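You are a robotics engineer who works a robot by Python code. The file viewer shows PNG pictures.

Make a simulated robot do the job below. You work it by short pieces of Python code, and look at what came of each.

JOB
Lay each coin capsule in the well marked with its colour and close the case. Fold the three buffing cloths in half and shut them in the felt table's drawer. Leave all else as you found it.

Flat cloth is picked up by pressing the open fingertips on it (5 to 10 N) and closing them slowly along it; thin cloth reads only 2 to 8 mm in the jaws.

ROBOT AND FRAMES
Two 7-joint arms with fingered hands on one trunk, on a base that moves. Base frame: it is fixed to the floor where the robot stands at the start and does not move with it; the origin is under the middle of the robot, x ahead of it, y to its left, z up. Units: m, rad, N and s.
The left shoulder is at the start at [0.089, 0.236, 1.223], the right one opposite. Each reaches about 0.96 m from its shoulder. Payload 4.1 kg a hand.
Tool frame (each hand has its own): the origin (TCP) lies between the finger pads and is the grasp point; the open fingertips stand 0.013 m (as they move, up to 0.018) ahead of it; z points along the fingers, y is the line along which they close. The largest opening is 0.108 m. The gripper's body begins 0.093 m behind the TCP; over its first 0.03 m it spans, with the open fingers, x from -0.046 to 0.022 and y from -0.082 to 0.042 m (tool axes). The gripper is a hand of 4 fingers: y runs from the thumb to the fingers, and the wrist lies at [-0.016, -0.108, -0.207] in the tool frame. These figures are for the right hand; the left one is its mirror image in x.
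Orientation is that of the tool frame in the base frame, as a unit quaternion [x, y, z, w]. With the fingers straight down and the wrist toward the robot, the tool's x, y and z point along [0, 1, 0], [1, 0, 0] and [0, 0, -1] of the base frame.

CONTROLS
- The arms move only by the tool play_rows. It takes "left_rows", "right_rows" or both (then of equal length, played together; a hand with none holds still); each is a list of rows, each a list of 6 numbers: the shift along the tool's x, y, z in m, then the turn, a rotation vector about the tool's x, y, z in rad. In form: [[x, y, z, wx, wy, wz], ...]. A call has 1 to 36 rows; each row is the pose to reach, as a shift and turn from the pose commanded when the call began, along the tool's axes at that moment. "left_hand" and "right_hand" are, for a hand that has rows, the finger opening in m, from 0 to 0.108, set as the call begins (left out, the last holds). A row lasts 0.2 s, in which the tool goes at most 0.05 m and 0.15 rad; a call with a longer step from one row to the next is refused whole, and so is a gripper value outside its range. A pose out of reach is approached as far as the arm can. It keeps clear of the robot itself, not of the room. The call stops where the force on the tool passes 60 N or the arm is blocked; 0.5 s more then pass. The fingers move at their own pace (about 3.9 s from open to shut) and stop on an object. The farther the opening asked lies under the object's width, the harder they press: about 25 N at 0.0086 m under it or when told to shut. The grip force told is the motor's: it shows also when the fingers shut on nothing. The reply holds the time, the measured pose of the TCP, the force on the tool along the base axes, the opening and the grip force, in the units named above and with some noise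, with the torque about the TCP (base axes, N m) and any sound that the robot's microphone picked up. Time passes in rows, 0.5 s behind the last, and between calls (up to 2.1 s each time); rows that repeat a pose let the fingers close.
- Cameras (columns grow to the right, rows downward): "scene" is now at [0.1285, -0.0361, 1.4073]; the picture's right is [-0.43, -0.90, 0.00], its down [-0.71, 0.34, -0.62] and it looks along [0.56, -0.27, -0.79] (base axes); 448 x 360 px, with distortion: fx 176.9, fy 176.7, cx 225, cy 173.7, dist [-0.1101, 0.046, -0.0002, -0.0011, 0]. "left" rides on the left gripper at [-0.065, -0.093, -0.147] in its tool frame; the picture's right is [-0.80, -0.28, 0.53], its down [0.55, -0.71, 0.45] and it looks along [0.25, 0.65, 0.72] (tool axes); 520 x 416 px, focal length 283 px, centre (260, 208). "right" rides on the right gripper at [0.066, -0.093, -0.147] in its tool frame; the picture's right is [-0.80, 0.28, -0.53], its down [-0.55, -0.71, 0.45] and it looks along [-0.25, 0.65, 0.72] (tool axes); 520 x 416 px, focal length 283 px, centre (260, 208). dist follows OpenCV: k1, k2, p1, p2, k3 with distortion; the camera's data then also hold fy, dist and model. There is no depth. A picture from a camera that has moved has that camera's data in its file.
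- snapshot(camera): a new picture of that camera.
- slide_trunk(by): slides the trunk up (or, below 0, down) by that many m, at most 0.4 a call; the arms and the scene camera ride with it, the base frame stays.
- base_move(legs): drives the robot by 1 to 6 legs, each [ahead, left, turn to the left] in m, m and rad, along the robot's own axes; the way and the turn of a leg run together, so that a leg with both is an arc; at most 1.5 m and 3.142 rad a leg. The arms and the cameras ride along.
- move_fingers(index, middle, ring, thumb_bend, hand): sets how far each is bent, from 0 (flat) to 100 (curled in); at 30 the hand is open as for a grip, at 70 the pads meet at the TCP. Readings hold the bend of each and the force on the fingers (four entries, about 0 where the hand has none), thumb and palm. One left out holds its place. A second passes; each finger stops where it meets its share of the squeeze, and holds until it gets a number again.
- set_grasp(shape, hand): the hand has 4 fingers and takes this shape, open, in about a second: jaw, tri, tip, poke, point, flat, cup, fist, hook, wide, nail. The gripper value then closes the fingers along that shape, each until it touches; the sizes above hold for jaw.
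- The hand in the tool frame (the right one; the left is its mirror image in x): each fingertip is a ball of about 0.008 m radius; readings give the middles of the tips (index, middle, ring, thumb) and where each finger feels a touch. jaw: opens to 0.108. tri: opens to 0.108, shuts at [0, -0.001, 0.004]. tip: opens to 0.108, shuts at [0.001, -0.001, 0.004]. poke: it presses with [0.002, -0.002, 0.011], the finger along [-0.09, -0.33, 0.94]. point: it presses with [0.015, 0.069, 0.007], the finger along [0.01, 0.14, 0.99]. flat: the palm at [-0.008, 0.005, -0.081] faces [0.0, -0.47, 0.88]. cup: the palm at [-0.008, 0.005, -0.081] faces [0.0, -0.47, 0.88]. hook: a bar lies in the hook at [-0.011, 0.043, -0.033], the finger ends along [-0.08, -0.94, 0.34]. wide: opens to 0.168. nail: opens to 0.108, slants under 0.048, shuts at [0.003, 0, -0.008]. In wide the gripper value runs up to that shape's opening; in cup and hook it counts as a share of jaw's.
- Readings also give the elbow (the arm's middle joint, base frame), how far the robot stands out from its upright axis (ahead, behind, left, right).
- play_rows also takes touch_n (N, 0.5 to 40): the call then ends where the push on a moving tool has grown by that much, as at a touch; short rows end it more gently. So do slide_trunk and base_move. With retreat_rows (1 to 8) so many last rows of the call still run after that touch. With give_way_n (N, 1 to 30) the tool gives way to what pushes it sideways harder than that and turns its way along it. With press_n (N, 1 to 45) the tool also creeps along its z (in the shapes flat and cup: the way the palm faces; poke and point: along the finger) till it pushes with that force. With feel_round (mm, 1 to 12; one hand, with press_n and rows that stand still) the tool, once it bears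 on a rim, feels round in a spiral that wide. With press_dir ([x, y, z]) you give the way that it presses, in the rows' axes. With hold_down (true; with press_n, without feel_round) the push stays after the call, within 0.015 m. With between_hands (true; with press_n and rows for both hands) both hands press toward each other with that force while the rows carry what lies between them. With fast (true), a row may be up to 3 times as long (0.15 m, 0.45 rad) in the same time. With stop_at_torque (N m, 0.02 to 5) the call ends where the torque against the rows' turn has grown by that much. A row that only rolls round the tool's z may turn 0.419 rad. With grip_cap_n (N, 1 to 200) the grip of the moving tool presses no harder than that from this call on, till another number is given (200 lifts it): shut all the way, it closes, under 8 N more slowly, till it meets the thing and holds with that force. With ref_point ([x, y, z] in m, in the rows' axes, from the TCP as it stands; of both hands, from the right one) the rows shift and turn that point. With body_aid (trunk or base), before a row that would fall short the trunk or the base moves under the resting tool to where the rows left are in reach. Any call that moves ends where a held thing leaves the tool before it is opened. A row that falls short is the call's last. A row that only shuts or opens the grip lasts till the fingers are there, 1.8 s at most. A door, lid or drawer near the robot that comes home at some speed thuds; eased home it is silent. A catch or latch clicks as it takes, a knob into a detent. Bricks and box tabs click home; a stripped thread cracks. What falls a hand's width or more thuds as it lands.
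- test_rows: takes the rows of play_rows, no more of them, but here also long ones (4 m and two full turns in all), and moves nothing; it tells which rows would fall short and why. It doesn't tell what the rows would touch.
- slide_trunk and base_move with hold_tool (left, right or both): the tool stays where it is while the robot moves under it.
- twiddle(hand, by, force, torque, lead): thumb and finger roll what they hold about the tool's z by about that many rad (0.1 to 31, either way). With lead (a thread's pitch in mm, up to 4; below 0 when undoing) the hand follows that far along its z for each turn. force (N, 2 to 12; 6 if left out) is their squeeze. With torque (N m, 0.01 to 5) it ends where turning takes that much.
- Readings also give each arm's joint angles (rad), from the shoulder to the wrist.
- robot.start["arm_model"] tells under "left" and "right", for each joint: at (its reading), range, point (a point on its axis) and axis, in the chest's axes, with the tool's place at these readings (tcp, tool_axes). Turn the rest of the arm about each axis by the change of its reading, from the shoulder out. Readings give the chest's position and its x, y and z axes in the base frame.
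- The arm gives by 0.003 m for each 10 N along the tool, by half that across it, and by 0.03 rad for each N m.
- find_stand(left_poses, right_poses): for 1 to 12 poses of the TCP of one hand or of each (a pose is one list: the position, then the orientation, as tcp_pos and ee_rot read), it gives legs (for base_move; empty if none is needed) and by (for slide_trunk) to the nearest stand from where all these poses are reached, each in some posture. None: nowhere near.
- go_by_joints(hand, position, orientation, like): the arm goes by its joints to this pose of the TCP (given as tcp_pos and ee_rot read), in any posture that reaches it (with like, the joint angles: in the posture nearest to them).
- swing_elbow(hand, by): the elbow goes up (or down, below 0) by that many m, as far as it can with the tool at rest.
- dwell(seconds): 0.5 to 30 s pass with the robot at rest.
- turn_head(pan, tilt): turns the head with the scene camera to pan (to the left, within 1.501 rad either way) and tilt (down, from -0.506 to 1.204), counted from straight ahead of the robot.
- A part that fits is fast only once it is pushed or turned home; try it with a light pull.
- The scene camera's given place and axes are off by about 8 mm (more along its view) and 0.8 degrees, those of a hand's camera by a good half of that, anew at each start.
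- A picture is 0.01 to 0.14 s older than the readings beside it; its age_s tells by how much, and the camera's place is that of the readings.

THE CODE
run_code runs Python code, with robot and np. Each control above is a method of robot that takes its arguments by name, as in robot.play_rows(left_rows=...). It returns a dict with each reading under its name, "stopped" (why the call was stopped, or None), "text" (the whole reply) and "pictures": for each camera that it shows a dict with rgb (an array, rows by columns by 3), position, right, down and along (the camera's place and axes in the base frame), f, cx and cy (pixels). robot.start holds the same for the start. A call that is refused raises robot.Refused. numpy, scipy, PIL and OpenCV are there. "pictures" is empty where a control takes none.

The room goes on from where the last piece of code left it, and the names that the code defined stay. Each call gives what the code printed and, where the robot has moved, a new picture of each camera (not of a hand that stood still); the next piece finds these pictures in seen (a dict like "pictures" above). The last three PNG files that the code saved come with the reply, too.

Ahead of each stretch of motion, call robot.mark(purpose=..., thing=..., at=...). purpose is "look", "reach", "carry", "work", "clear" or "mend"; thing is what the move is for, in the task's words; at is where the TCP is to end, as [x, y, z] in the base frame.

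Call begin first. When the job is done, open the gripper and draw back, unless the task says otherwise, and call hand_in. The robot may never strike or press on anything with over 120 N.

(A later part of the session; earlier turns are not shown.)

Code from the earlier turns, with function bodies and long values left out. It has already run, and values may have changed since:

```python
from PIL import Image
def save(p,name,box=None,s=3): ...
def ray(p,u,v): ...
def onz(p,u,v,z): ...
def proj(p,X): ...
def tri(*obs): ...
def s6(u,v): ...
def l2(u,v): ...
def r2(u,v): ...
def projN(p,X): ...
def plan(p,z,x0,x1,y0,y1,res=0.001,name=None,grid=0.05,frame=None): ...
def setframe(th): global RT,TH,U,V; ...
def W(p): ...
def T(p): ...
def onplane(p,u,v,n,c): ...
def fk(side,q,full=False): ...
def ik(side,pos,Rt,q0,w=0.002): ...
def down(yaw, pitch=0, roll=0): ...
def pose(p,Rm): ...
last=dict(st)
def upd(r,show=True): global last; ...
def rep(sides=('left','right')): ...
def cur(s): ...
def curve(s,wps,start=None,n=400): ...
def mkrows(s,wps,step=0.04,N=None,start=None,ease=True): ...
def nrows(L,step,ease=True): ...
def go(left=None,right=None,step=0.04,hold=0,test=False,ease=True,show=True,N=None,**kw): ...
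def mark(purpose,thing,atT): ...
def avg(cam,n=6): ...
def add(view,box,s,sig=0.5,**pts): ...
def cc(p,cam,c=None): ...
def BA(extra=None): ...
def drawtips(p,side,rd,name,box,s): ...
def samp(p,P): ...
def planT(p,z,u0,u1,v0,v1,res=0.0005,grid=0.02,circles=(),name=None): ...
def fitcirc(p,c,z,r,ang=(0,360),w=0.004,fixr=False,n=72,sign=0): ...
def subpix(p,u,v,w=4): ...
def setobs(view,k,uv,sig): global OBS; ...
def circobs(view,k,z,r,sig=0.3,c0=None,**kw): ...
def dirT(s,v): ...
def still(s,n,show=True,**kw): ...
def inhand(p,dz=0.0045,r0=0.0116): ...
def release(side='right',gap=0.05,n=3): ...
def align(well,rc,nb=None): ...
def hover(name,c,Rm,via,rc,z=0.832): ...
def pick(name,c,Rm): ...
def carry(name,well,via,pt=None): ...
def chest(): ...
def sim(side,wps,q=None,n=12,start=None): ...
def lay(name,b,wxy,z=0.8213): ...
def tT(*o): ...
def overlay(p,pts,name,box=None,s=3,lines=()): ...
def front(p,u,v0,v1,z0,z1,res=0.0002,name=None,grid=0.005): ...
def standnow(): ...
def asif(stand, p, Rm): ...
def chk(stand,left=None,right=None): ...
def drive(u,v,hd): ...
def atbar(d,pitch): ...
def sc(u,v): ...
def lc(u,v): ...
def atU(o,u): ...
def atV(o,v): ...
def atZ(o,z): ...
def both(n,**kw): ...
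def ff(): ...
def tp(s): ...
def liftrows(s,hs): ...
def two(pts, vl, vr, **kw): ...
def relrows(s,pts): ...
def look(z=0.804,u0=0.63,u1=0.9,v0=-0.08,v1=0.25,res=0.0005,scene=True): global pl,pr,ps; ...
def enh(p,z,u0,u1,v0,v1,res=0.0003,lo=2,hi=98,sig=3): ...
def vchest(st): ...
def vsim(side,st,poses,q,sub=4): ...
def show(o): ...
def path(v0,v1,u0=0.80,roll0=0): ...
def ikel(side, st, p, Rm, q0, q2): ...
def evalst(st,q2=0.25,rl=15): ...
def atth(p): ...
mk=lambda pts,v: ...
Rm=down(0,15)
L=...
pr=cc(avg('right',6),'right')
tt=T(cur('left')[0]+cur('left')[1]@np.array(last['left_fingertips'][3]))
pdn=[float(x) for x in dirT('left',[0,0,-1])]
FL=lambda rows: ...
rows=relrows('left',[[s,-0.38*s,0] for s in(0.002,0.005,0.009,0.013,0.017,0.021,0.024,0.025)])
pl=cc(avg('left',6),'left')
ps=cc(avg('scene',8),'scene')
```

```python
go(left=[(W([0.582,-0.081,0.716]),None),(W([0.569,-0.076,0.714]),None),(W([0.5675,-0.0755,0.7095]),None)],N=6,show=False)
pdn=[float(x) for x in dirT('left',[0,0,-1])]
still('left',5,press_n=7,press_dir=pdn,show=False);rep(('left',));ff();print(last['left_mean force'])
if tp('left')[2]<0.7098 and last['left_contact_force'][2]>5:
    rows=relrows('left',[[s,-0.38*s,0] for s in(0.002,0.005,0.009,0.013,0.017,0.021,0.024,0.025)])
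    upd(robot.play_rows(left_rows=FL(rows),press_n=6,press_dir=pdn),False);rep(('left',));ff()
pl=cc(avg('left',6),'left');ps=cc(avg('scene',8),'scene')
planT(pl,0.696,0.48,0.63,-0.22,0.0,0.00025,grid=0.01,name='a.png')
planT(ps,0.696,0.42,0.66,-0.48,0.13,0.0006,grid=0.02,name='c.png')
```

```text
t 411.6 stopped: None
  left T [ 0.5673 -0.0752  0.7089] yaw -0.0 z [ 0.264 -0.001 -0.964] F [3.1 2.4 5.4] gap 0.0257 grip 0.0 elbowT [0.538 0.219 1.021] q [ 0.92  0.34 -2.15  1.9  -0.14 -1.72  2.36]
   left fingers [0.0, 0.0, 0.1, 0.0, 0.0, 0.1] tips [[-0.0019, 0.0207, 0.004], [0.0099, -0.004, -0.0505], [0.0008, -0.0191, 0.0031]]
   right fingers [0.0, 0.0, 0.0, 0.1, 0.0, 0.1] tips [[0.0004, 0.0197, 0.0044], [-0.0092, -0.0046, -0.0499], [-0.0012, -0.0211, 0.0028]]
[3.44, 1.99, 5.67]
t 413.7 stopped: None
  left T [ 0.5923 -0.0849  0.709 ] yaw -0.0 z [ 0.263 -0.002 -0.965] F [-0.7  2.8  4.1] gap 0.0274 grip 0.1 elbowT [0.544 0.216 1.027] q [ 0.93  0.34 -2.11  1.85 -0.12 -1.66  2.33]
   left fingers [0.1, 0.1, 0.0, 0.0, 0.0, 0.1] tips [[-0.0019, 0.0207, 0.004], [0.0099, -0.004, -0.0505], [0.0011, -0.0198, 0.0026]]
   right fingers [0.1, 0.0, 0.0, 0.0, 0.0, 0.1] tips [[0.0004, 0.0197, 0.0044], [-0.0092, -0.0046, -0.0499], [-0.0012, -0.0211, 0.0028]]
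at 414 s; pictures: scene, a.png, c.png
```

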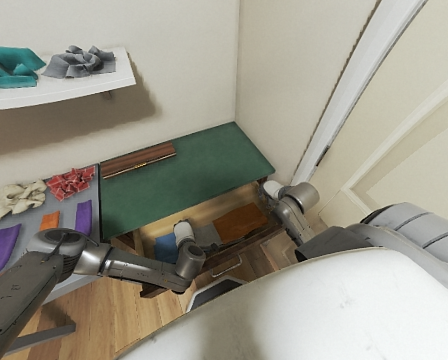

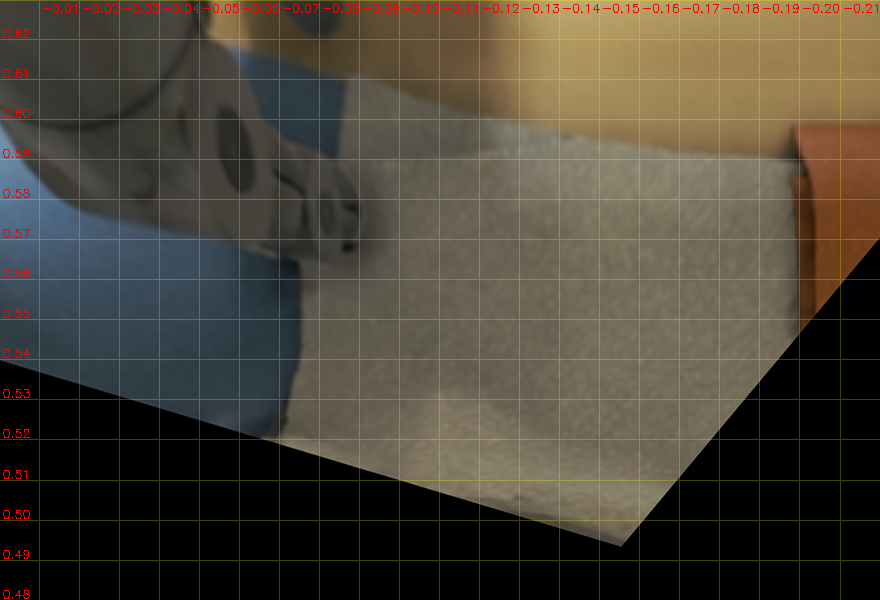

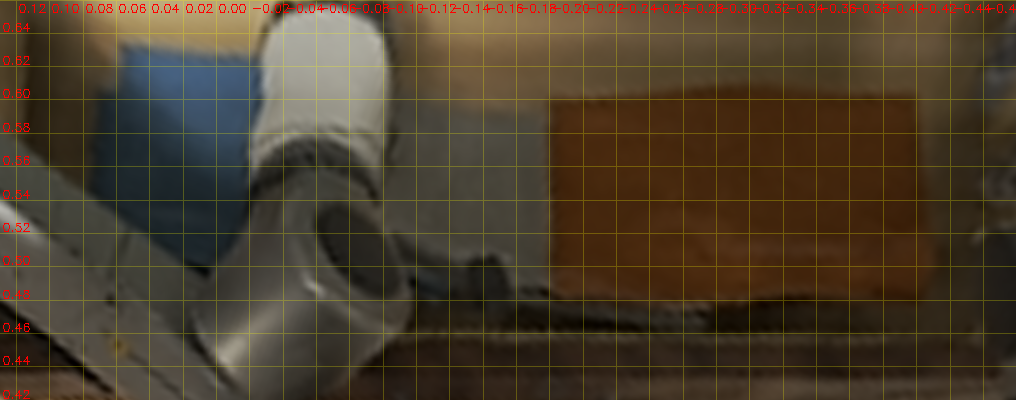

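```python
Rm=down(0,24)
mark('mend','blue cloth',T(atth([0.618,0.043,0.70])))
L=[(W([0.591,-0.083,0.726]),None),(W([0.60,-0.025,0.735]),down(0,19)),(atth([0.598,0.036,0.718]),Rm)]
show(sim('left',L,n=3))
go(left=L,N=10,hold=2);print(last['left_mean force'])
pl=cc(avg('left',6),'left');ps=cc(avg('scene',8),'scene')
tt=T(cur('left')[0]+cur('left')[1]@np.array(last['left_fingertips'][3]));print(tt)
planT(pl,0.692,0.52,0.68,-0.12,0.12,0.00025,grid=0.01,circles=[(tt[0],tt[1],0.003)],name='a.png')
planT(ps,0.696,0.42,0.68,-0.48,0.13,0.0006,grid=0.02,name='c.png')
```

```text
[ 0.96  0.42 -2.13  1.94 -0.16 -1.69  2.33] err 0.0000 el [0.548 0.242 1.044] wr [ 0.432 -0.039  0.899]
   [ 0.96  0.51 -2.19  1.97 -0.26 -1.68  2.38] err 0.0000 el [0.544 0.277 1.056] wr [0.43  0.006 0.892]
   [ 0.95  0.59 -2.25  1.93 -0.37 -1.65  2.44] err 0.0000 el [0.537 0.306 1.066] wr [0.433 0.051 0.874]
t 416.8 stopped: None
  left T [0.6161 0.0346 0.7279] yaw -0.3 z [ 0.409 -0.    -0.913] F [2.4 1.1 3.4] gap 0.025 grip 0.0 elbowT [0.513 0.327 1.045] q [ 0.86  0.63 -2.14  1.92 -0.45 -1.62  2.33]
  right T [ 0.535  -0.4122  0.8119] yaw 0.0 z [ 0.048  0.001 -0.999] F [-0.9  1.  -0.1] gap 0.0261 grip 0.0 elbowT [ 0.096 -0.414  0.902] q [-0.41  0.27 -0.09  2.43  0.13 -1.3   0.17]
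[2.13, -1.03, 1.26]
[0.5982 0.0347 0.7164]
at 417 s; pictures: scene, left, a.png, c.png
```

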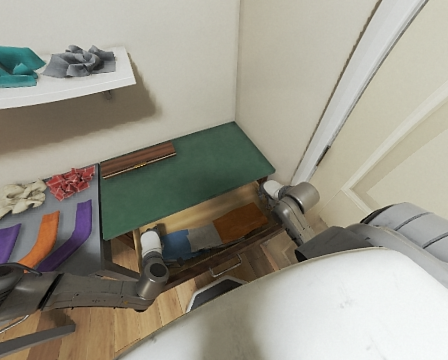

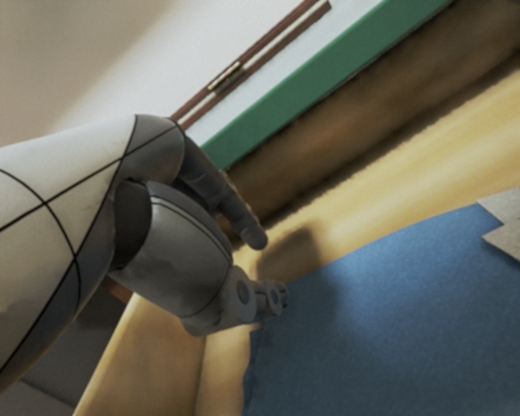

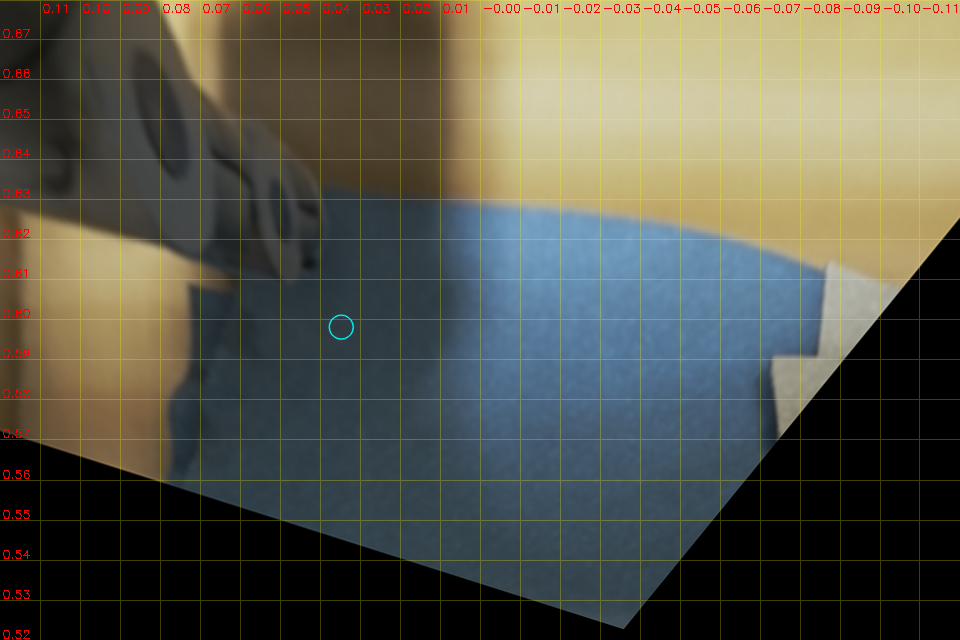

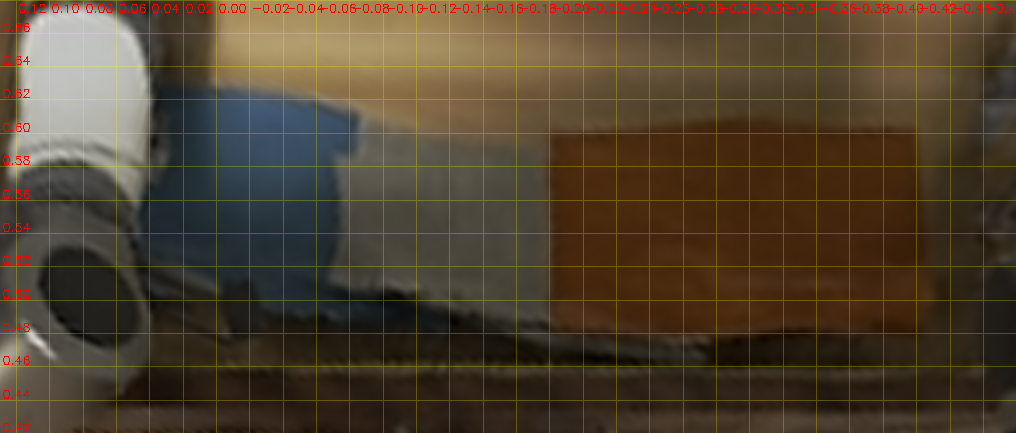

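```python
Rm=down(0,28)
go(left=[(atth([0.613,0.042,0.711]),down(0,27)),(atth([0.621,0.045,0.7003]),Rm)],N=6,show=False)
pdn=[float(x) for x in dirT('left',[0,0,-1])]
still('left',5,press_n=6.5,press_dir=pdn,show=False);rep(('left',));ff()
tt=T(cur('left')[0]+cur('left')[1]@np.array(last['left_fingertips'][3]));print(tt)
if tt[2]<0.7002:
    rows=relrows('left',[[-0.013*f,0.016*f,0] for f in(0.1,0.25,0.42,0.6,0.78,0.92,1)])
    upd(robot.play_rows(left_rows=FL(rows),press_n=6,press_dir=pdn),False);rep(('left',));ff()
pl=cc(avg('left',6),'left');ps=cc(avg('scene',8),'scene')
planT(pl,0.692,0.52,0.68,-0.12,0.12,0.00025,grid=0.01,name='a.png')
```

```text
t 419.9 stopped: None
  left T [0.6377 0.0433 0.712 ] yaw 0.3 z [ 0.465 -0.001 -0.885] F [2.1 0.1 3.4] gap 0.025 grip 0.1 elbowT [0.511 0.324 1.04 ] q [ 0.85  0.62 -2.14  1.81 -0.49 -1.58  2.38]
   left fingers [0.1, 0.1, 0.0, 0.0, 0.1, 0.0] tips [[-0.0019, 0.0207, 0.004], [0.0099, -0.004, -0.0505], [0.001, -0.0201, 0.0029]]
   right fingers [0.0, 0.0, 0.1, 0.0, 0.1, 0.0] tips [[0.0004, 0.0197, 0.0044], [-0.0092, -0.0046, -0.0499], [-0.0012, -0.0211, 0.0028]]
[0.6213 0.0442 0.7001]
t 421.7 stopped: stopped in row 3 (left hand): the arm was blocked (forearm on something outside); the commanded pose is now the measured one
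  left T [0.639  0.0426 0.7262] yaw 0.2 z [ 0.469  0.    -0.883] F [ 2.3  1.3 -0.1] gap 0.025 grip 0.1 elbowT [0.512 0.329 1.045] q [ 0.86  0.64 -2.13  1.85 -0.49 -1.6   2.35]
   left fingers [0.1, 0.0, 0.0, 0.0, 0.0, 0.0] tips [[-0.0019, 0.0207, 0.004], [0.0099, -0.004, -0.0505], [0.001, -0.0201, 0.0029]]
   right fingers [0.0, 0.0, 0.0, 0.0, 0.1, 0.0] tips [[0.0004, 0.0197, 0.0044], [-0.0092, -0.0046, -0.0499], [-0.0012, -0.0211, 0.0028]]
at 422 s; hardest press of base, trunk or arm so far: 69 N; pictures: scene, left, a.png
```

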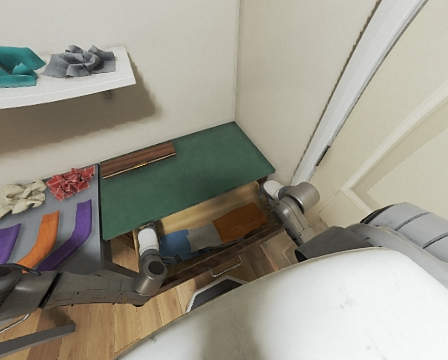

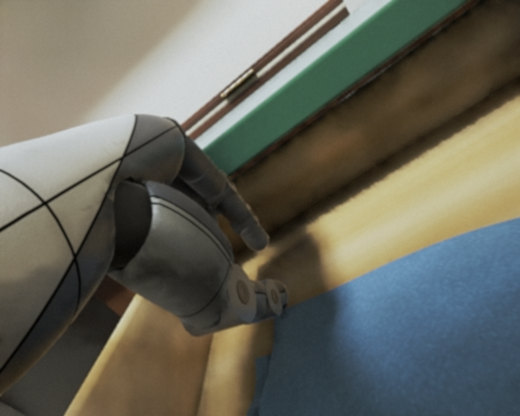

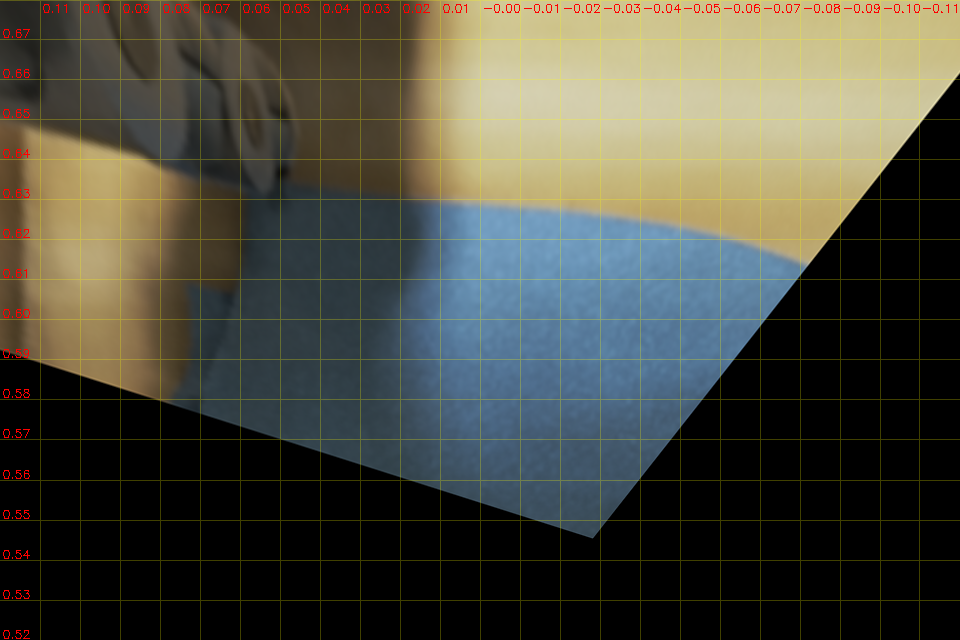

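```python
L=[(W([0.618,0.043,0.732]),down(0,21)),(W([0.595,0.044,0.735]),down(0,10)),(W([0.583,0.045,0.728]),down(0,0))]
show(sim('left',L,n=5))
mark('mend','blue cloth',[0.585,0.046,0.70])
go(left=L,N=9)
pl=cc(avg('left',6),'left');ps=cc(avg('scene',8),'scene')
planT(ps,0.772,0.36,0.70,-0.52,0.18,0.0007,grid=0.02,name='c.png')
planT(pl,0.692,0.50,0.68,-0.12,0.12,0.0003,grid=0.01,name='a.png')
```

```text
[ 0.87  0.67 -2.12  1.94 -0.42 -1.57  2.32] err 0.0000 el [0.513 0.337 1.056] wr [0.443 0.059 0.881]
   [ 0.89  0.69 -2.11  2.01 -0.34 -1.54  2.29] err 0.0000 el [0.516 0.344 1.066] wr [0.444 0.059 0.901]
   [ 0.91  0.72 -2.1   2.07 -0.25 -1.5   2.26] err 0.0000 el [0.519 0.349 1.076] wr [0.45  0.06  0.918]
   [ 0.94  0.73 -2.08  2.1  -0.15 -1.44  2.24] err 0.0000 el [0.523 0.352 1.085] wr [0.461 0.061 0.927]
   [ 0.96  0.75 -2.07  2.11 -0.05 -1.37  2.21] err 0.0000 el [0.527 0.354 1.095] wr [0.475 0.061 0.935]
t 423.8 stopped: None
  left T [0.5831 0.0456 0.7279] yaw 0.0 z [ 0.003 -0.005 -1.   ] F [2.  1.3 3. ] gap 0.025 grip 0.0 elbowT [0.525 0.358 1.092] q [ 0.95  0.75 -2.06  2.12 -0.06 -1.38  2.21]
  right T [ 0.5348 -0.4123  0.8115] yaw 0.0 z [ 0.048  0.001 -0.999] F [-0.2  0.5  0.4] gap 0.0261 grip 0.0 elbowT [ 0.095 -0.414  0.902] q [-0.41  0.27 -0.09  2.43  0.13 -1.3   0.17]
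at 424 s; hardest press of base, trunk or arm so far: 69 N; pictures: scene, left, c.png, a.png
```

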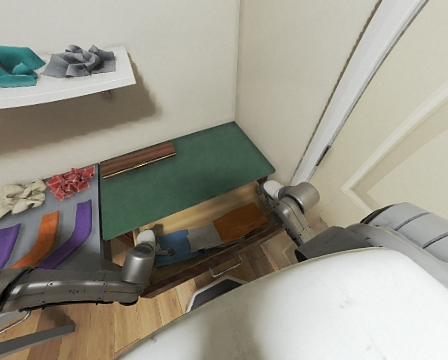

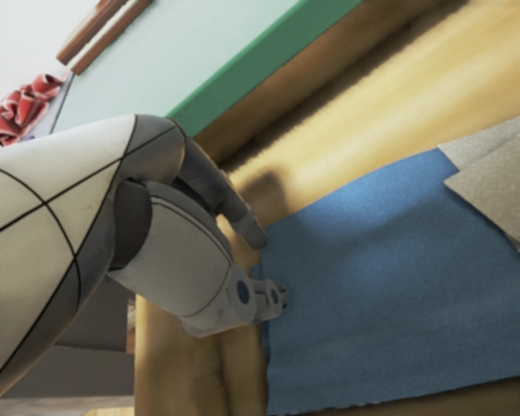

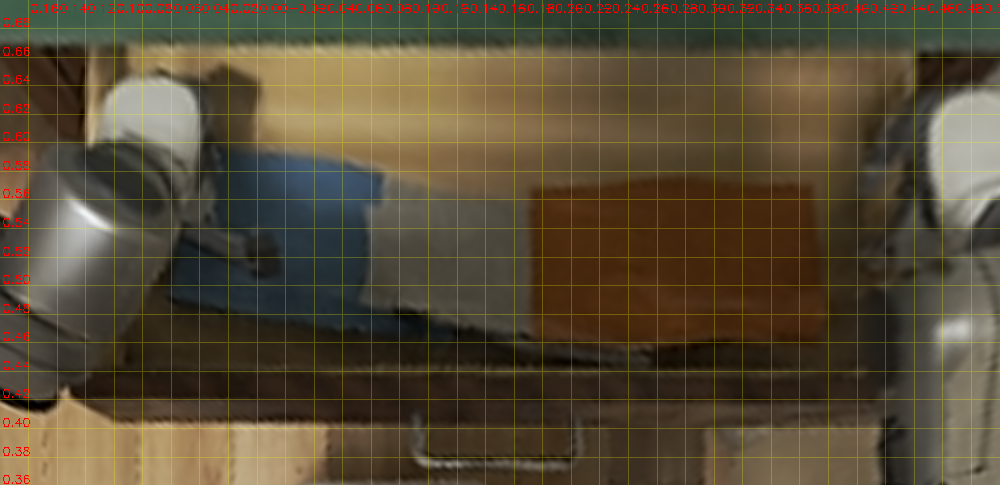

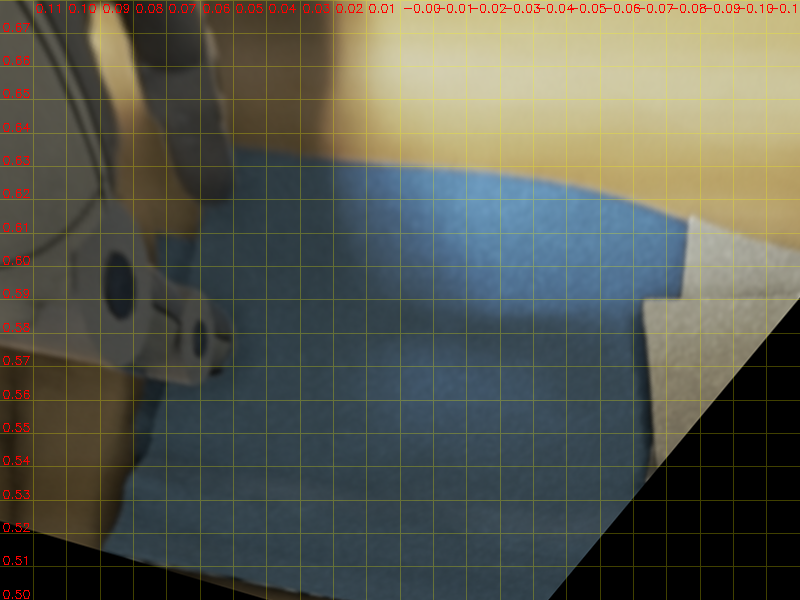

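```python
Rm=down(0,-4);th=np.array([0.0,0.0378,0.004])
go(left=[(atth([0.622,0.045,0.716]),down(0,-3)),(atth([0.623,0.045,0.7005]),Rm)],N=9,left_hand=0.06,show=False)
pdn=[float(x) for x in dirT('left',[0,0,-1])]
still('left',6,press_n=6.5,press_dir=pdn,show=False);rep(('left',));ff()
tt=T(cur('left')[0]+cur('left')[1]@np.array(last['left_fingertips'][0]));print(tt,last['stopped'])
if tt[2]<0.7 and last['stopped'] is None:
    rows=relrows('left',[[-0.013*f,0.016*f,0] for f in(0.1,0.25,0.42,0.6,0.78,0.92,1)])
    upd(robot.play_rows(left_rows=FL(rows),press_n=6,press_dir=pdn),False);rep(('left',));ff()
pl=cc(avg('left',6),'left')
planT(pl,0.692,0.50,0.68,-0.12,0.12,0.0003,grid=0.01,name='a.png')
```

```text
t 427.5 stopped: None
  left T [0.5859 0.0446 0.7042] yaw 0.0 z [-0.071  0.003 -0.997] F [1.2 0.8 6.4] gap 0.0563 grip 0.0 elbowT [0.529 0.35  1.089] q [ 0.95  0.73 -2.05  2.06  0.02 -1.29  2.18]
   left fingers [0.0, 0.0, 0.1, 0.0, 0.0, 0.1] tips [[0.0, 0.0369, 0.0041], [0.0099, -0.004, -0.0505], [0.0042, -0.038, 0.0025]]
   right fingers [0.0, 0.0, 0.0, 0.0, 0.0, 0.0] tips [[0.0004, 0.0197, 0.0044], [-0.0092, -0.0046, -0.0499], [-0.0012, -0.0211, 0.0028]]
[0.6224 0.0447 0.6975] None
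t 429.3 stopped: None
  left T [0.5735 0.0599 0.7038] yaw -0.1 z [-0.068  0.004 -0.998] F [ 3.9 -1.5  4.5] gap 0.0625 grip 0.0 elbowT [0.518 0.365 1.088] q [ 0.92  0.77 -2.06  2.08 -0.03 -1.3   2.18]
   left fingers [0.0, 0.0, 0.1, 0.1, 0.1, 0.0] tips [[0.0, 0.0369, 0.0041], [0.0099, -0.004, -0.0505], [0.0046, -0.0379, 0.0035]]
   right fingers [0.0, 0.0, 0.0, 0.1, 0.0, 0.0] tips [[0.0004, 0.0197, 0.0044], [-0.0092, -0.0046, -0.0499], [-0.0012, -0.0211, 0.0028]]
at 429 s; hardest press of base, trunk or arm so far: 69 N; pictures: scene, left, a.png
```

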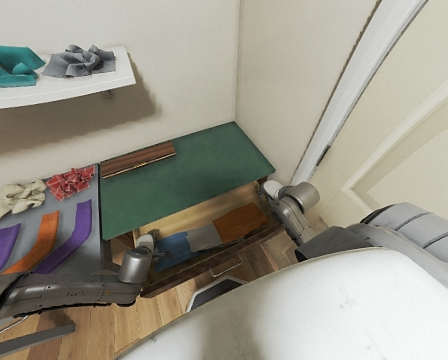

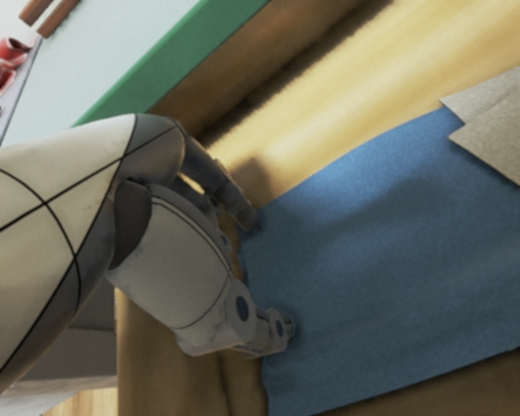

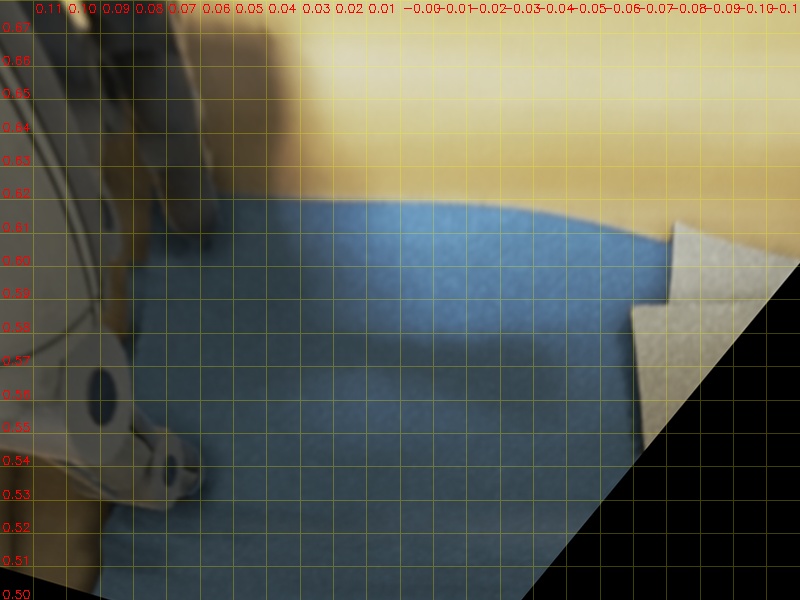

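```python
mark('clear','blue cloth',[0.535,0.06,0.825])
go(left=[(W([0.572,0.06,0.73]),down(0,-4)),(W([0.56,0.06,0.785]),down(0,1)),(W([0.535,0.06,0.825]),down(-2,8))],N=8)
pl=cc(avg('left',8),'left');pr=cc(avg('right',8),'right');ps=cc(avg('scene',10),'scene')
a=np.hstack([planT(pl,0.695,0.44,0.66,-0.18,0.13,0.0005,grid=0.02),planT(pr,0.695,0.44,0.66,-0.47,-0.18,0.0005,grid=0.02)])
b=planT(ps,0.695,0.44,0.66,-0.47,0.13,0.0005,grid=0.02)
w=min(a.shape[1],b.shape[1]);Image.fromarray(np.clip(np.vstack([a[:,:w],b[:,:w]])*1.4,0,255).astype(np.uint8)).save('a.png')
save(np.clip(ps['rgb']*1.3,0,255),'b.png',(120,170,300,310),6)
```

```text
t 431.4 stopped: None
  left T [0.5355 0.061  0.8234] yaw -2.0 z [ 0.137 -0.002 -0.991] F [ 3.2  0.8 -0.4] gap 0.0623 grip 0.0 elbowT [0.514 0.383 1.107] q [ 0.95  0.83 -2.13  2.44 -0.26 -1.69  2.17]
  right T [ 0.5348 -0.4122  0.8113] yaw 0.0 z [ 0.048  0.001 -0.999] F [-0.1  0.2  0.7] gap 0.0261 grip 0.1 elbowT [ 0.096 -0.414  0.902] q [-0.41  0.27 -0.09  2.43  0.13 -1.3   0.17]
at 431 s; hardest press of base, trunk or arm so far: 69 N; pictures: scene, left, a.png, b.png
```

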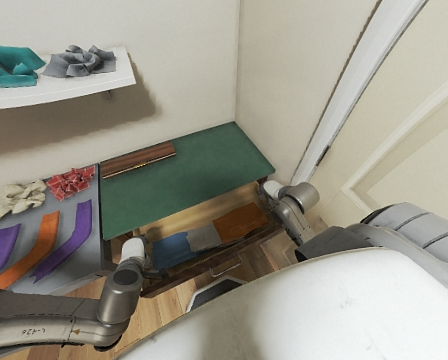

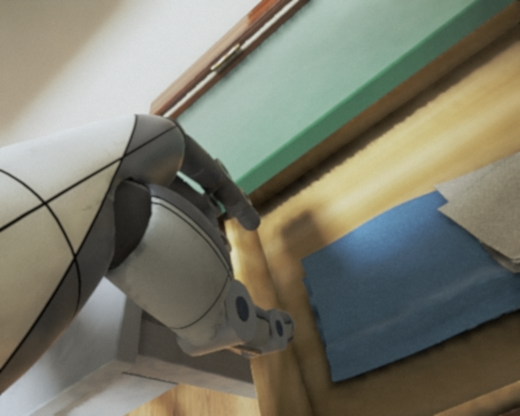

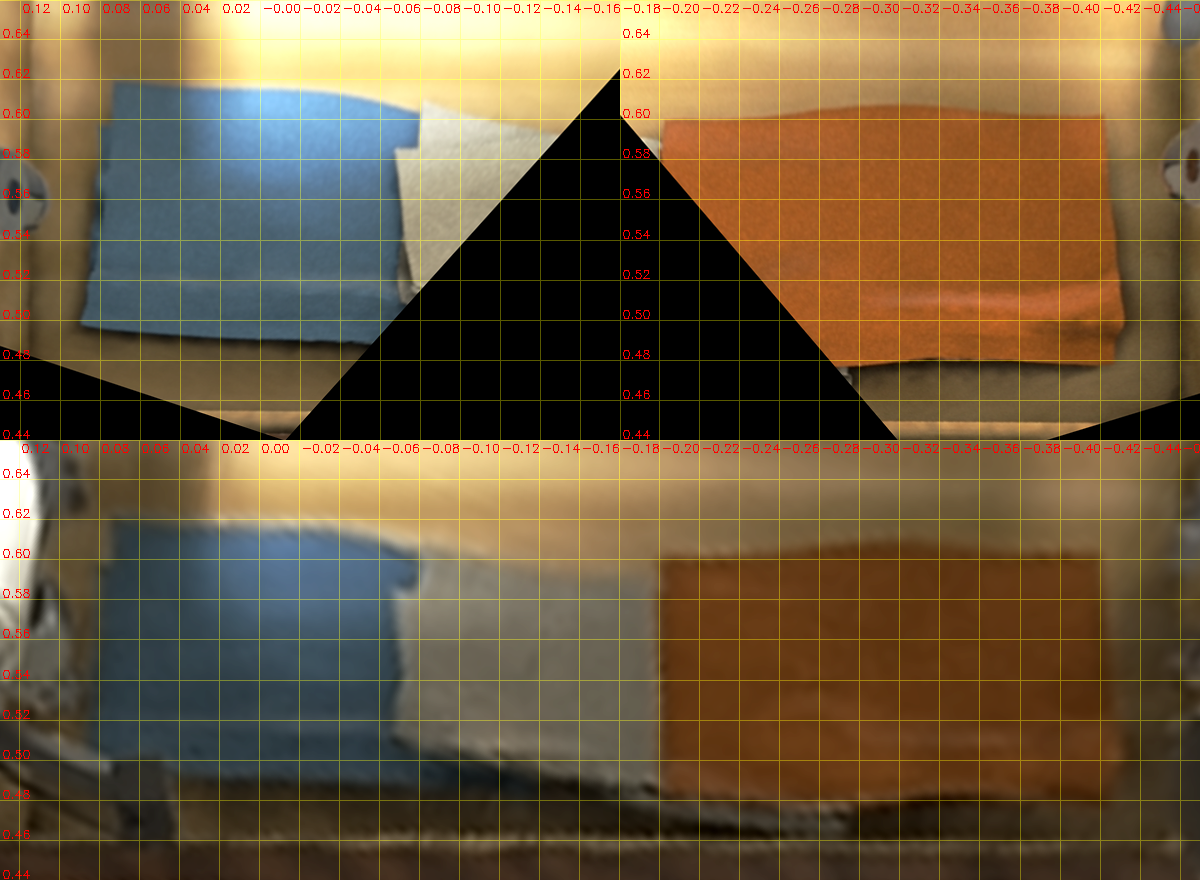

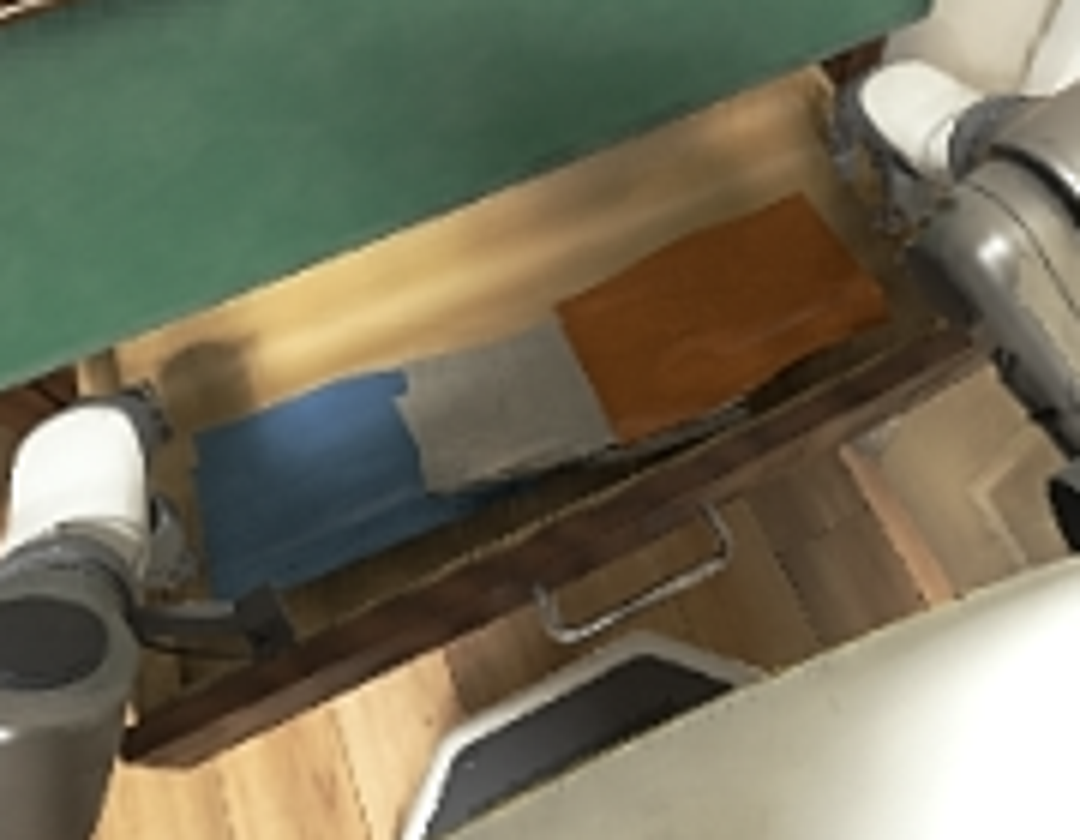

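```python
qR=np.array(last['right_joint angles']);s2=(0.0,0.025,0,1.2514)
P=[([0.36,-0.295,0.808],down(0,22)),([0.345,-0.285,0.765],down(0,52)),([0.365,-0.278,0.718],down(0,68)),([0.40,-0.278,0.708],down(0,70)),([0.53,-0.278,0.708],down(0,70)),([0.672,-0.278,0.708],down(0,70)),([0.54,-0.278,0.73],down(0,66))]
show(vsim('right',s2,P,qR))
print(chk(s2,right=P))
```

```text
[-0.65  0.15 -0.11  2.38  0.09 -0.71  0.03] err 0.0000 el [-0.15  -0.249  0.932] wr [ 0.182 -0.311  0.959]
   [-0.75  0.17 -0.21  1.97  0.2   0.33 -0.13] err 0.0000 el [-0.185 -0.247  0.956] wr [ 0.115 -0.301  0.807]
   [-0.56  0.19 -0.28  1.54  0.24  0.87 -0.15] err 0.0000 el [-0.122 -0.262  0.917] wr [ 0.133 -0.294  0.695]
   [-0.46  0.18 -0.28  1.44  0.26  0.91 -0.15] err 0.0000 el [-0.085 -0.264  0.901] wr [ 0.169 -0.294  0.677]
   [-0.19  0.15 -0.23  1.28  0.32  0.81 -0.17] err 0.0000 el [ 0.023 -0.265  0.874] wr [ 0.299 -0.294  0.677]
   [ 0.19  0.15 -0.24  0.87  0.42  0.86 -0.16] err 0.0000 el [ 0.173 -0.261  0.885] wr [ 0.441 -0.294  0.677]
   [-0.22  0.14 -0.19  1.44  0.3   0.6  -0.19] err 0.0000 el [ 0.009 -0.26   0.875] wr [ 0.307 -0.294  0.715]
legs: [] by: -0.1
at 431 s; hardest press of base, trunk or arm so far: 69 N; pictures: scene
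```

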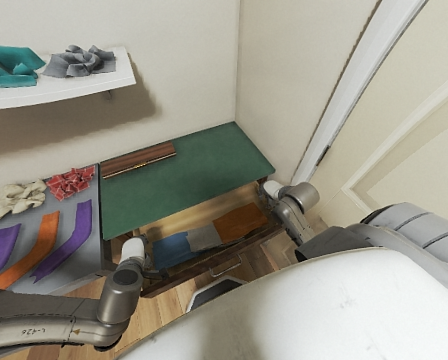

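```python
mark('reach',"felt table's drawer",[0.40,-0.278,0.708])
drive(0.0,0.025,0);print(last['stands out'])
Pw=[(W(p),Rm) for p,Rm in P]
show(sim('right',Pw[:6],n=6))
r=go(right=Pw[:6],N=30,test=True)
ps=cc(avg('scene',8),'scene');save(ps,'a.png',None,2);planT(ps,0.772,0.34,0.70,-0.52,0.18,0.0007,grid=0.02,name='b.png')
```

```text
leg [-0.16   0.106 -0.001]
t 433.5 stopped: None
  left T [0.3758 0.1673 0.8231] yaw -2.0 z [ 0.136 -0.001 -0.991] F [2.3 0.3 3. ] gap 0.0623 grip 0.0 elbowT [0.354 0.489 1.106] q [ 0.95  0.83 -2.13  2.44 -0.26 -1.69  2.17]
  right T [ 0.3758 -0.3054  0.8113] yaw 0.0 z [ 0.048  0.001 -0.999] F [-0.6 -0.8  1.1] gap 0.0261 grip 0.1 elbowT [-0.063 -0.306  0.902] q [-0.41  0.27 -0.09  2.43  0.13 -1.3   0.17]
stand [0.0008 0.0254 1.2512] 0.06699206999300746
[0.44, 0.29, 0.55, 0.4]
   [-0.65  0.14 -0.11  2.38  0.1  -0.7   0.02] err 0.0001 el [-0.151 -0.246  0.933] wr [ 0.181 -0.311  0.958]
   [-0.78  0.15 -0.17  2.16  0.17 -0.01 -0.09] err 0.0001 el [-0.19  -0.237  0.96 ] wr [ 0.128 -0.305  0.865]
   [-0.66  0.17 -0.24  1.73  0.2   0.67 -0.12] err 0.0001 el [-0.156 -0.253  0.936] wr [ 0.118 -0.297  0.741]
   [-0.38  0.16 -0.25  1.4   0.25  0.87 -0.14] err 0.0000 el [-0.052 -0.261  0.888] wr [ 0.211 -0.294  0.676]
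   [-0.12  0.14 -0.21  1.22  0.31  0.8  -0.16] err 0.0000 el [ 0.049 -0.262  0.871] wr [ 0.326 -0.294  0.677]
   [ 0.19  0.15 -0.22  0.87  0.4   0.85 -0.16] err 0.0001 el [ 0.173 -0.259  0.884] wr [ 0.44  -0.294  0.677]
30 rows; every row is in reach
right fingertips at the last pose, as now bent (base frame): [[0.635, -0.373, 0.726], [0.575, -0.376, 0.722], [0.562, -0.391, 0.721], [0.62, -0.373, 0.688]]
at 434 s; hardest press of base, trunk or arm so far: 69 N; pictures: scene, right, left, a.png, b.png
```

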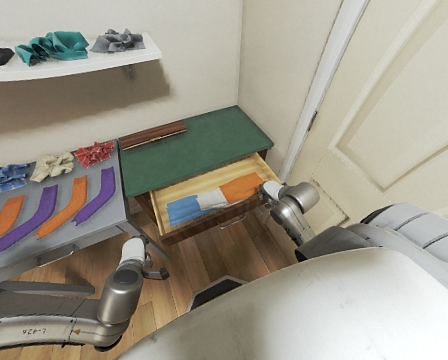

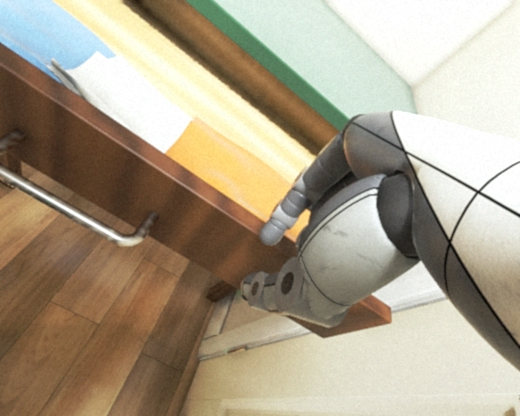

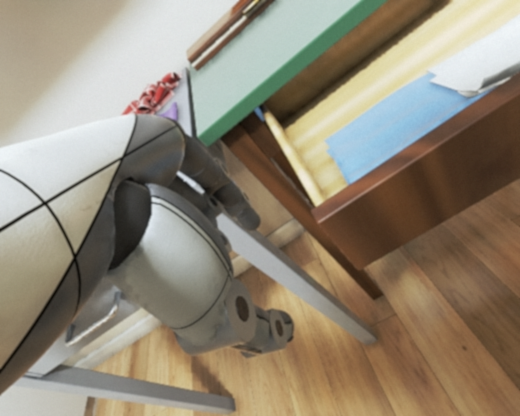

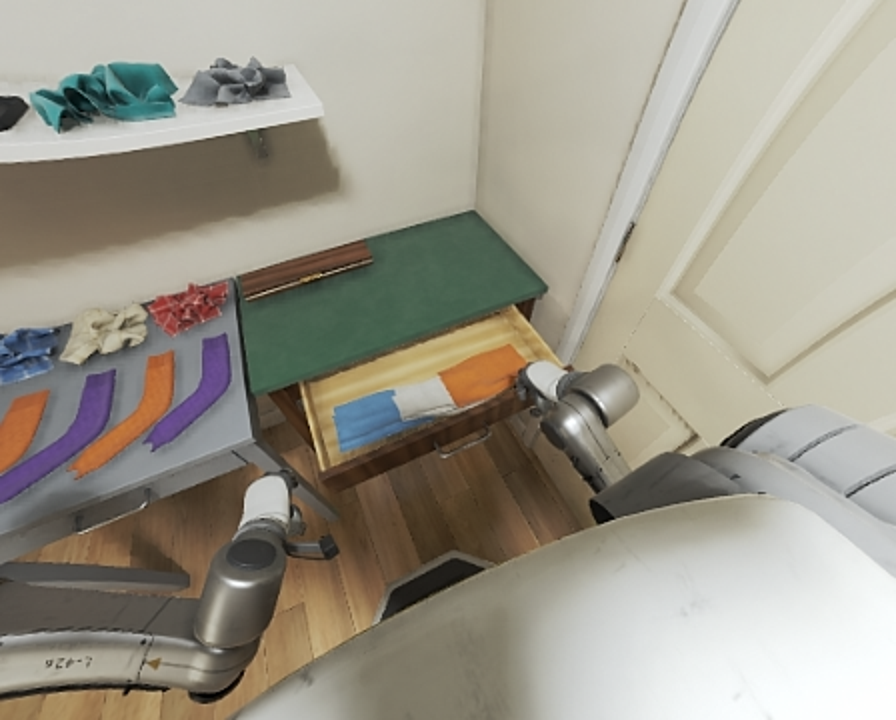

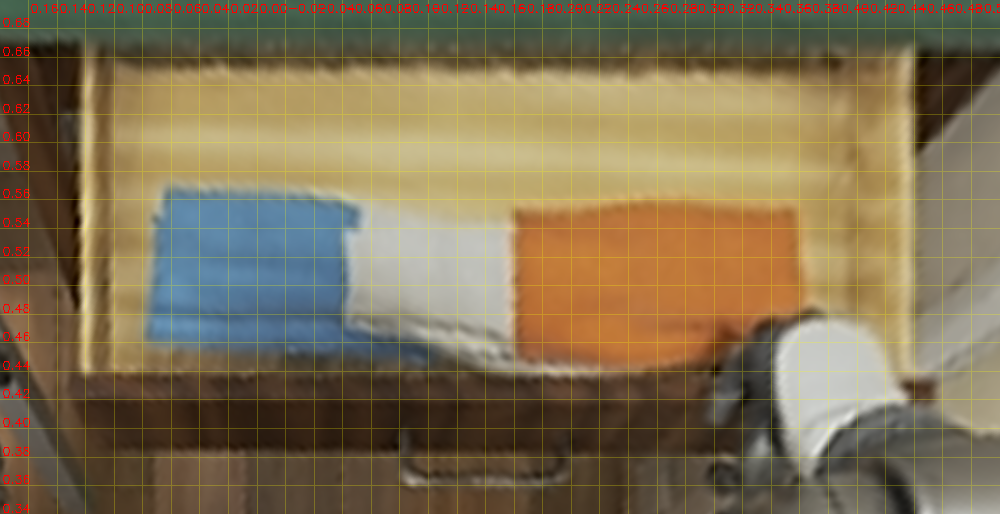

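```python
pr=cc(avg('right',3),'right');print('post',atU((pr,150,224),0.42),'panel bottom',atU((pr,200,262),0.42))
vv=-0.286
Pw=[(W(p),Rm) for p,Rm in [([0.36,-0.298,0.808],down(0,22)),([0.347,-0.29,0.765],down(0,52)),([0.368,vv,0.718],down(0,68)),([0.398,vv,0.708],down(0,70))]]
go(right=Pw,N=15,right_hand=0.0,grip_cap_n=15)
mark('work',"felt table's drawer",[0.673,vv,0.708])
go(right=[(W([0.652,vv,0.708]),None)],N=17);ff()
pr=cc(avg('right',3),'right');save(pr,'a.png',None,2)
```

```text
post [ 0.42   -0.2333  0.6959] panel bottom [ 0.42   -0.2963  0.6812]
t 437.1 stopped: None
  left T [0.3755 0.1674 0.8232] yaw -2.0 z [ 0.136 -0.001 -0.991] F [2.4 0.7 2.8] gap 0.0623 grip 0.1 elbowT [0.354 0.489 1.106] q [ 0.95  0.83 -2.13  2.44 -0.26 -1.69  2.17]
  right T [ 0.3977 -0.2861  0.7088] yaw -0.1 z [ 0.942 -0.002 -0.337] F [-0.2 -2.2 -0.7] gap 0.0 grip 3.3 elbowT [-0.086 -0.266  0.902] q [-0.47  0.18 -0.26  1.44  0.25  0.93 -0.13]
t 440.9 stopped: None
  left T [0.3755 0.1673 0.8233] yaw -2.0 z [ 0.139 -0.001 -0.99 ] F [0.5 1.  0.4] gap 0.0623 grip 0.0 elbowT [0.354 0.489 1.106] q [ 0.95  0.83 -2.13  2.44 -0.26 -1.7   2.17]
  right T [ 0.6484 -0.2865  0.706 ] yaw -0.4 z [ 0.941 -0.    -0.337] F [-8.5 -2.1  1.2] gap 0.0058 grip 2.6 elbowT [ 0.146 -0.265  0.878] q [ 0.12  0.16 -0.21  0.95  0.36  0.84 -0.14]
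   left fingers [0.1, 0.0, 0.1, 0.0, 0.0, 0.0] tips [[0.0, 0.0369, 0.0041], [0.0099, -0.004, -0.0505], [0.0046, -0.0379, 0.0035]]
   right fingers [10.5, 0.0, 0.1, 0.0, 0.1, 0.0] tips [[0.003, 0.0032, 0.0027], [-0.009, -0.0039, -0.0568], [0.0016, -0.0099, 0.0023]]
at 441 s; hardest press of base, trunk or arm so far: 69 N; pictures: scene, right, a.png
```

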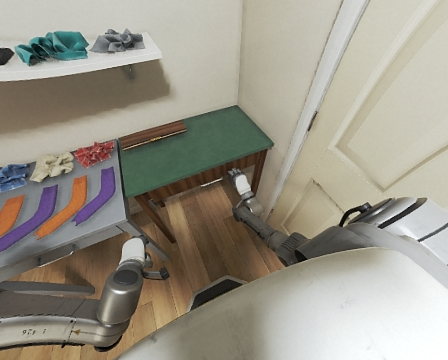

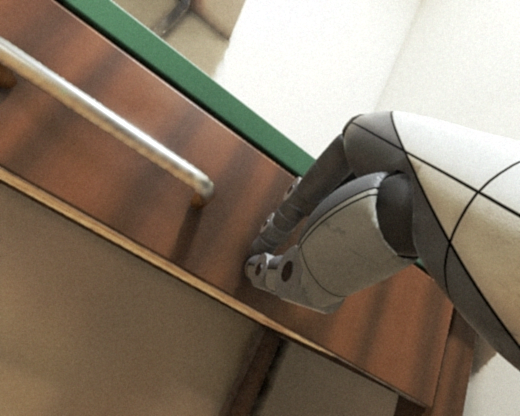

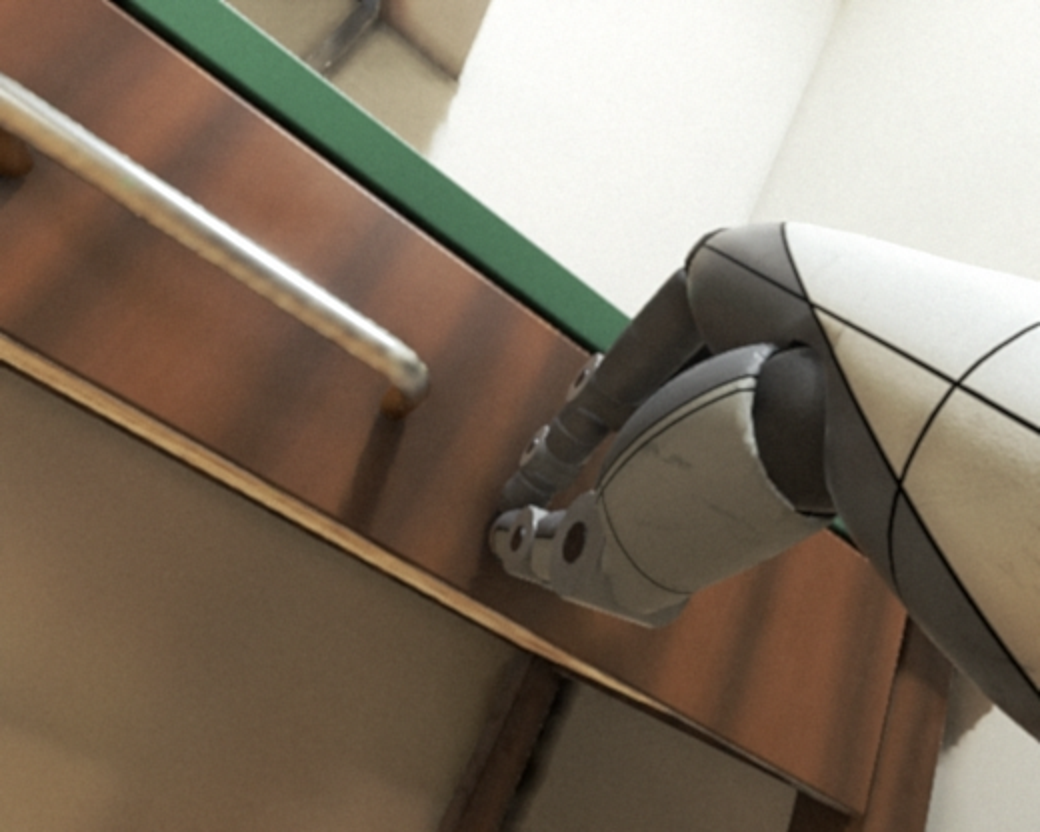

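```python
rows=relrows('right',[[s,0,0] for s in np.arange(0.003,0.0361,0.003)])
r=upd(robot.play_rows(right_rows=FL(rows),touch_n=9));ff();print(r.get('heard'))
pr=cc(avg('right',4),'right');save(pr,'a.png',None,2)
print('index tip',T(cur('right')[0]+cur('right')[1]@np.array(last['right_fingertips'][0])))
```

```text
t 443.8 stopped: stopped in row 12 (right hand): the force on the tool changed by as much as was asked; the commanded pose now lies on the row's line, as far along as the tool got
  left T [0.3756 0.1675 0.8234] yaw -1.9 z [ 0.139 -0.001 -0.99 ] F [2.4 2.4 0.9] gap 0.0623 grip 0.0 elbowT [0.354 0.489 1.106] q [ 0.95  0.83 -2.13  2.44 -0.26 -1.7   2.17]
  right T [ 0.6757 -0.2868  0.7059] yaw -0.3 z [ 0.941 -0.003 -0.338] F [-7.2 -2.   0.7] gap 0.0074 grip 2.6 elbowT [ 0.179 -0.262  0.885] q [ 0.2   0.16 -0.22  0.84  0.39  0.87 -0.14]
   left fingers [0.1, 0.0, 0.1, 0.0, 0.0, 0.1] tips [[0.0, 0.0369, 0.0041], [0.0099, -0.004, -0.0505], [0.0046, -0.0379, 0.0035]]
   right fingers [8.0, 0.0, 0.0, 0.0, 0.1, 0.1] tips [[0.0041, 0.0034, 0.003], [-0.009, -0.0039, -0.0568], [0.0008, -0.0098, 0.0017]]
thud
index tip [ 0.6797 -0.2827  0.7081]
at 444 s; hardest press of base, trunk or arm so far: 69 N; pictures: scene, right, a.png
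```

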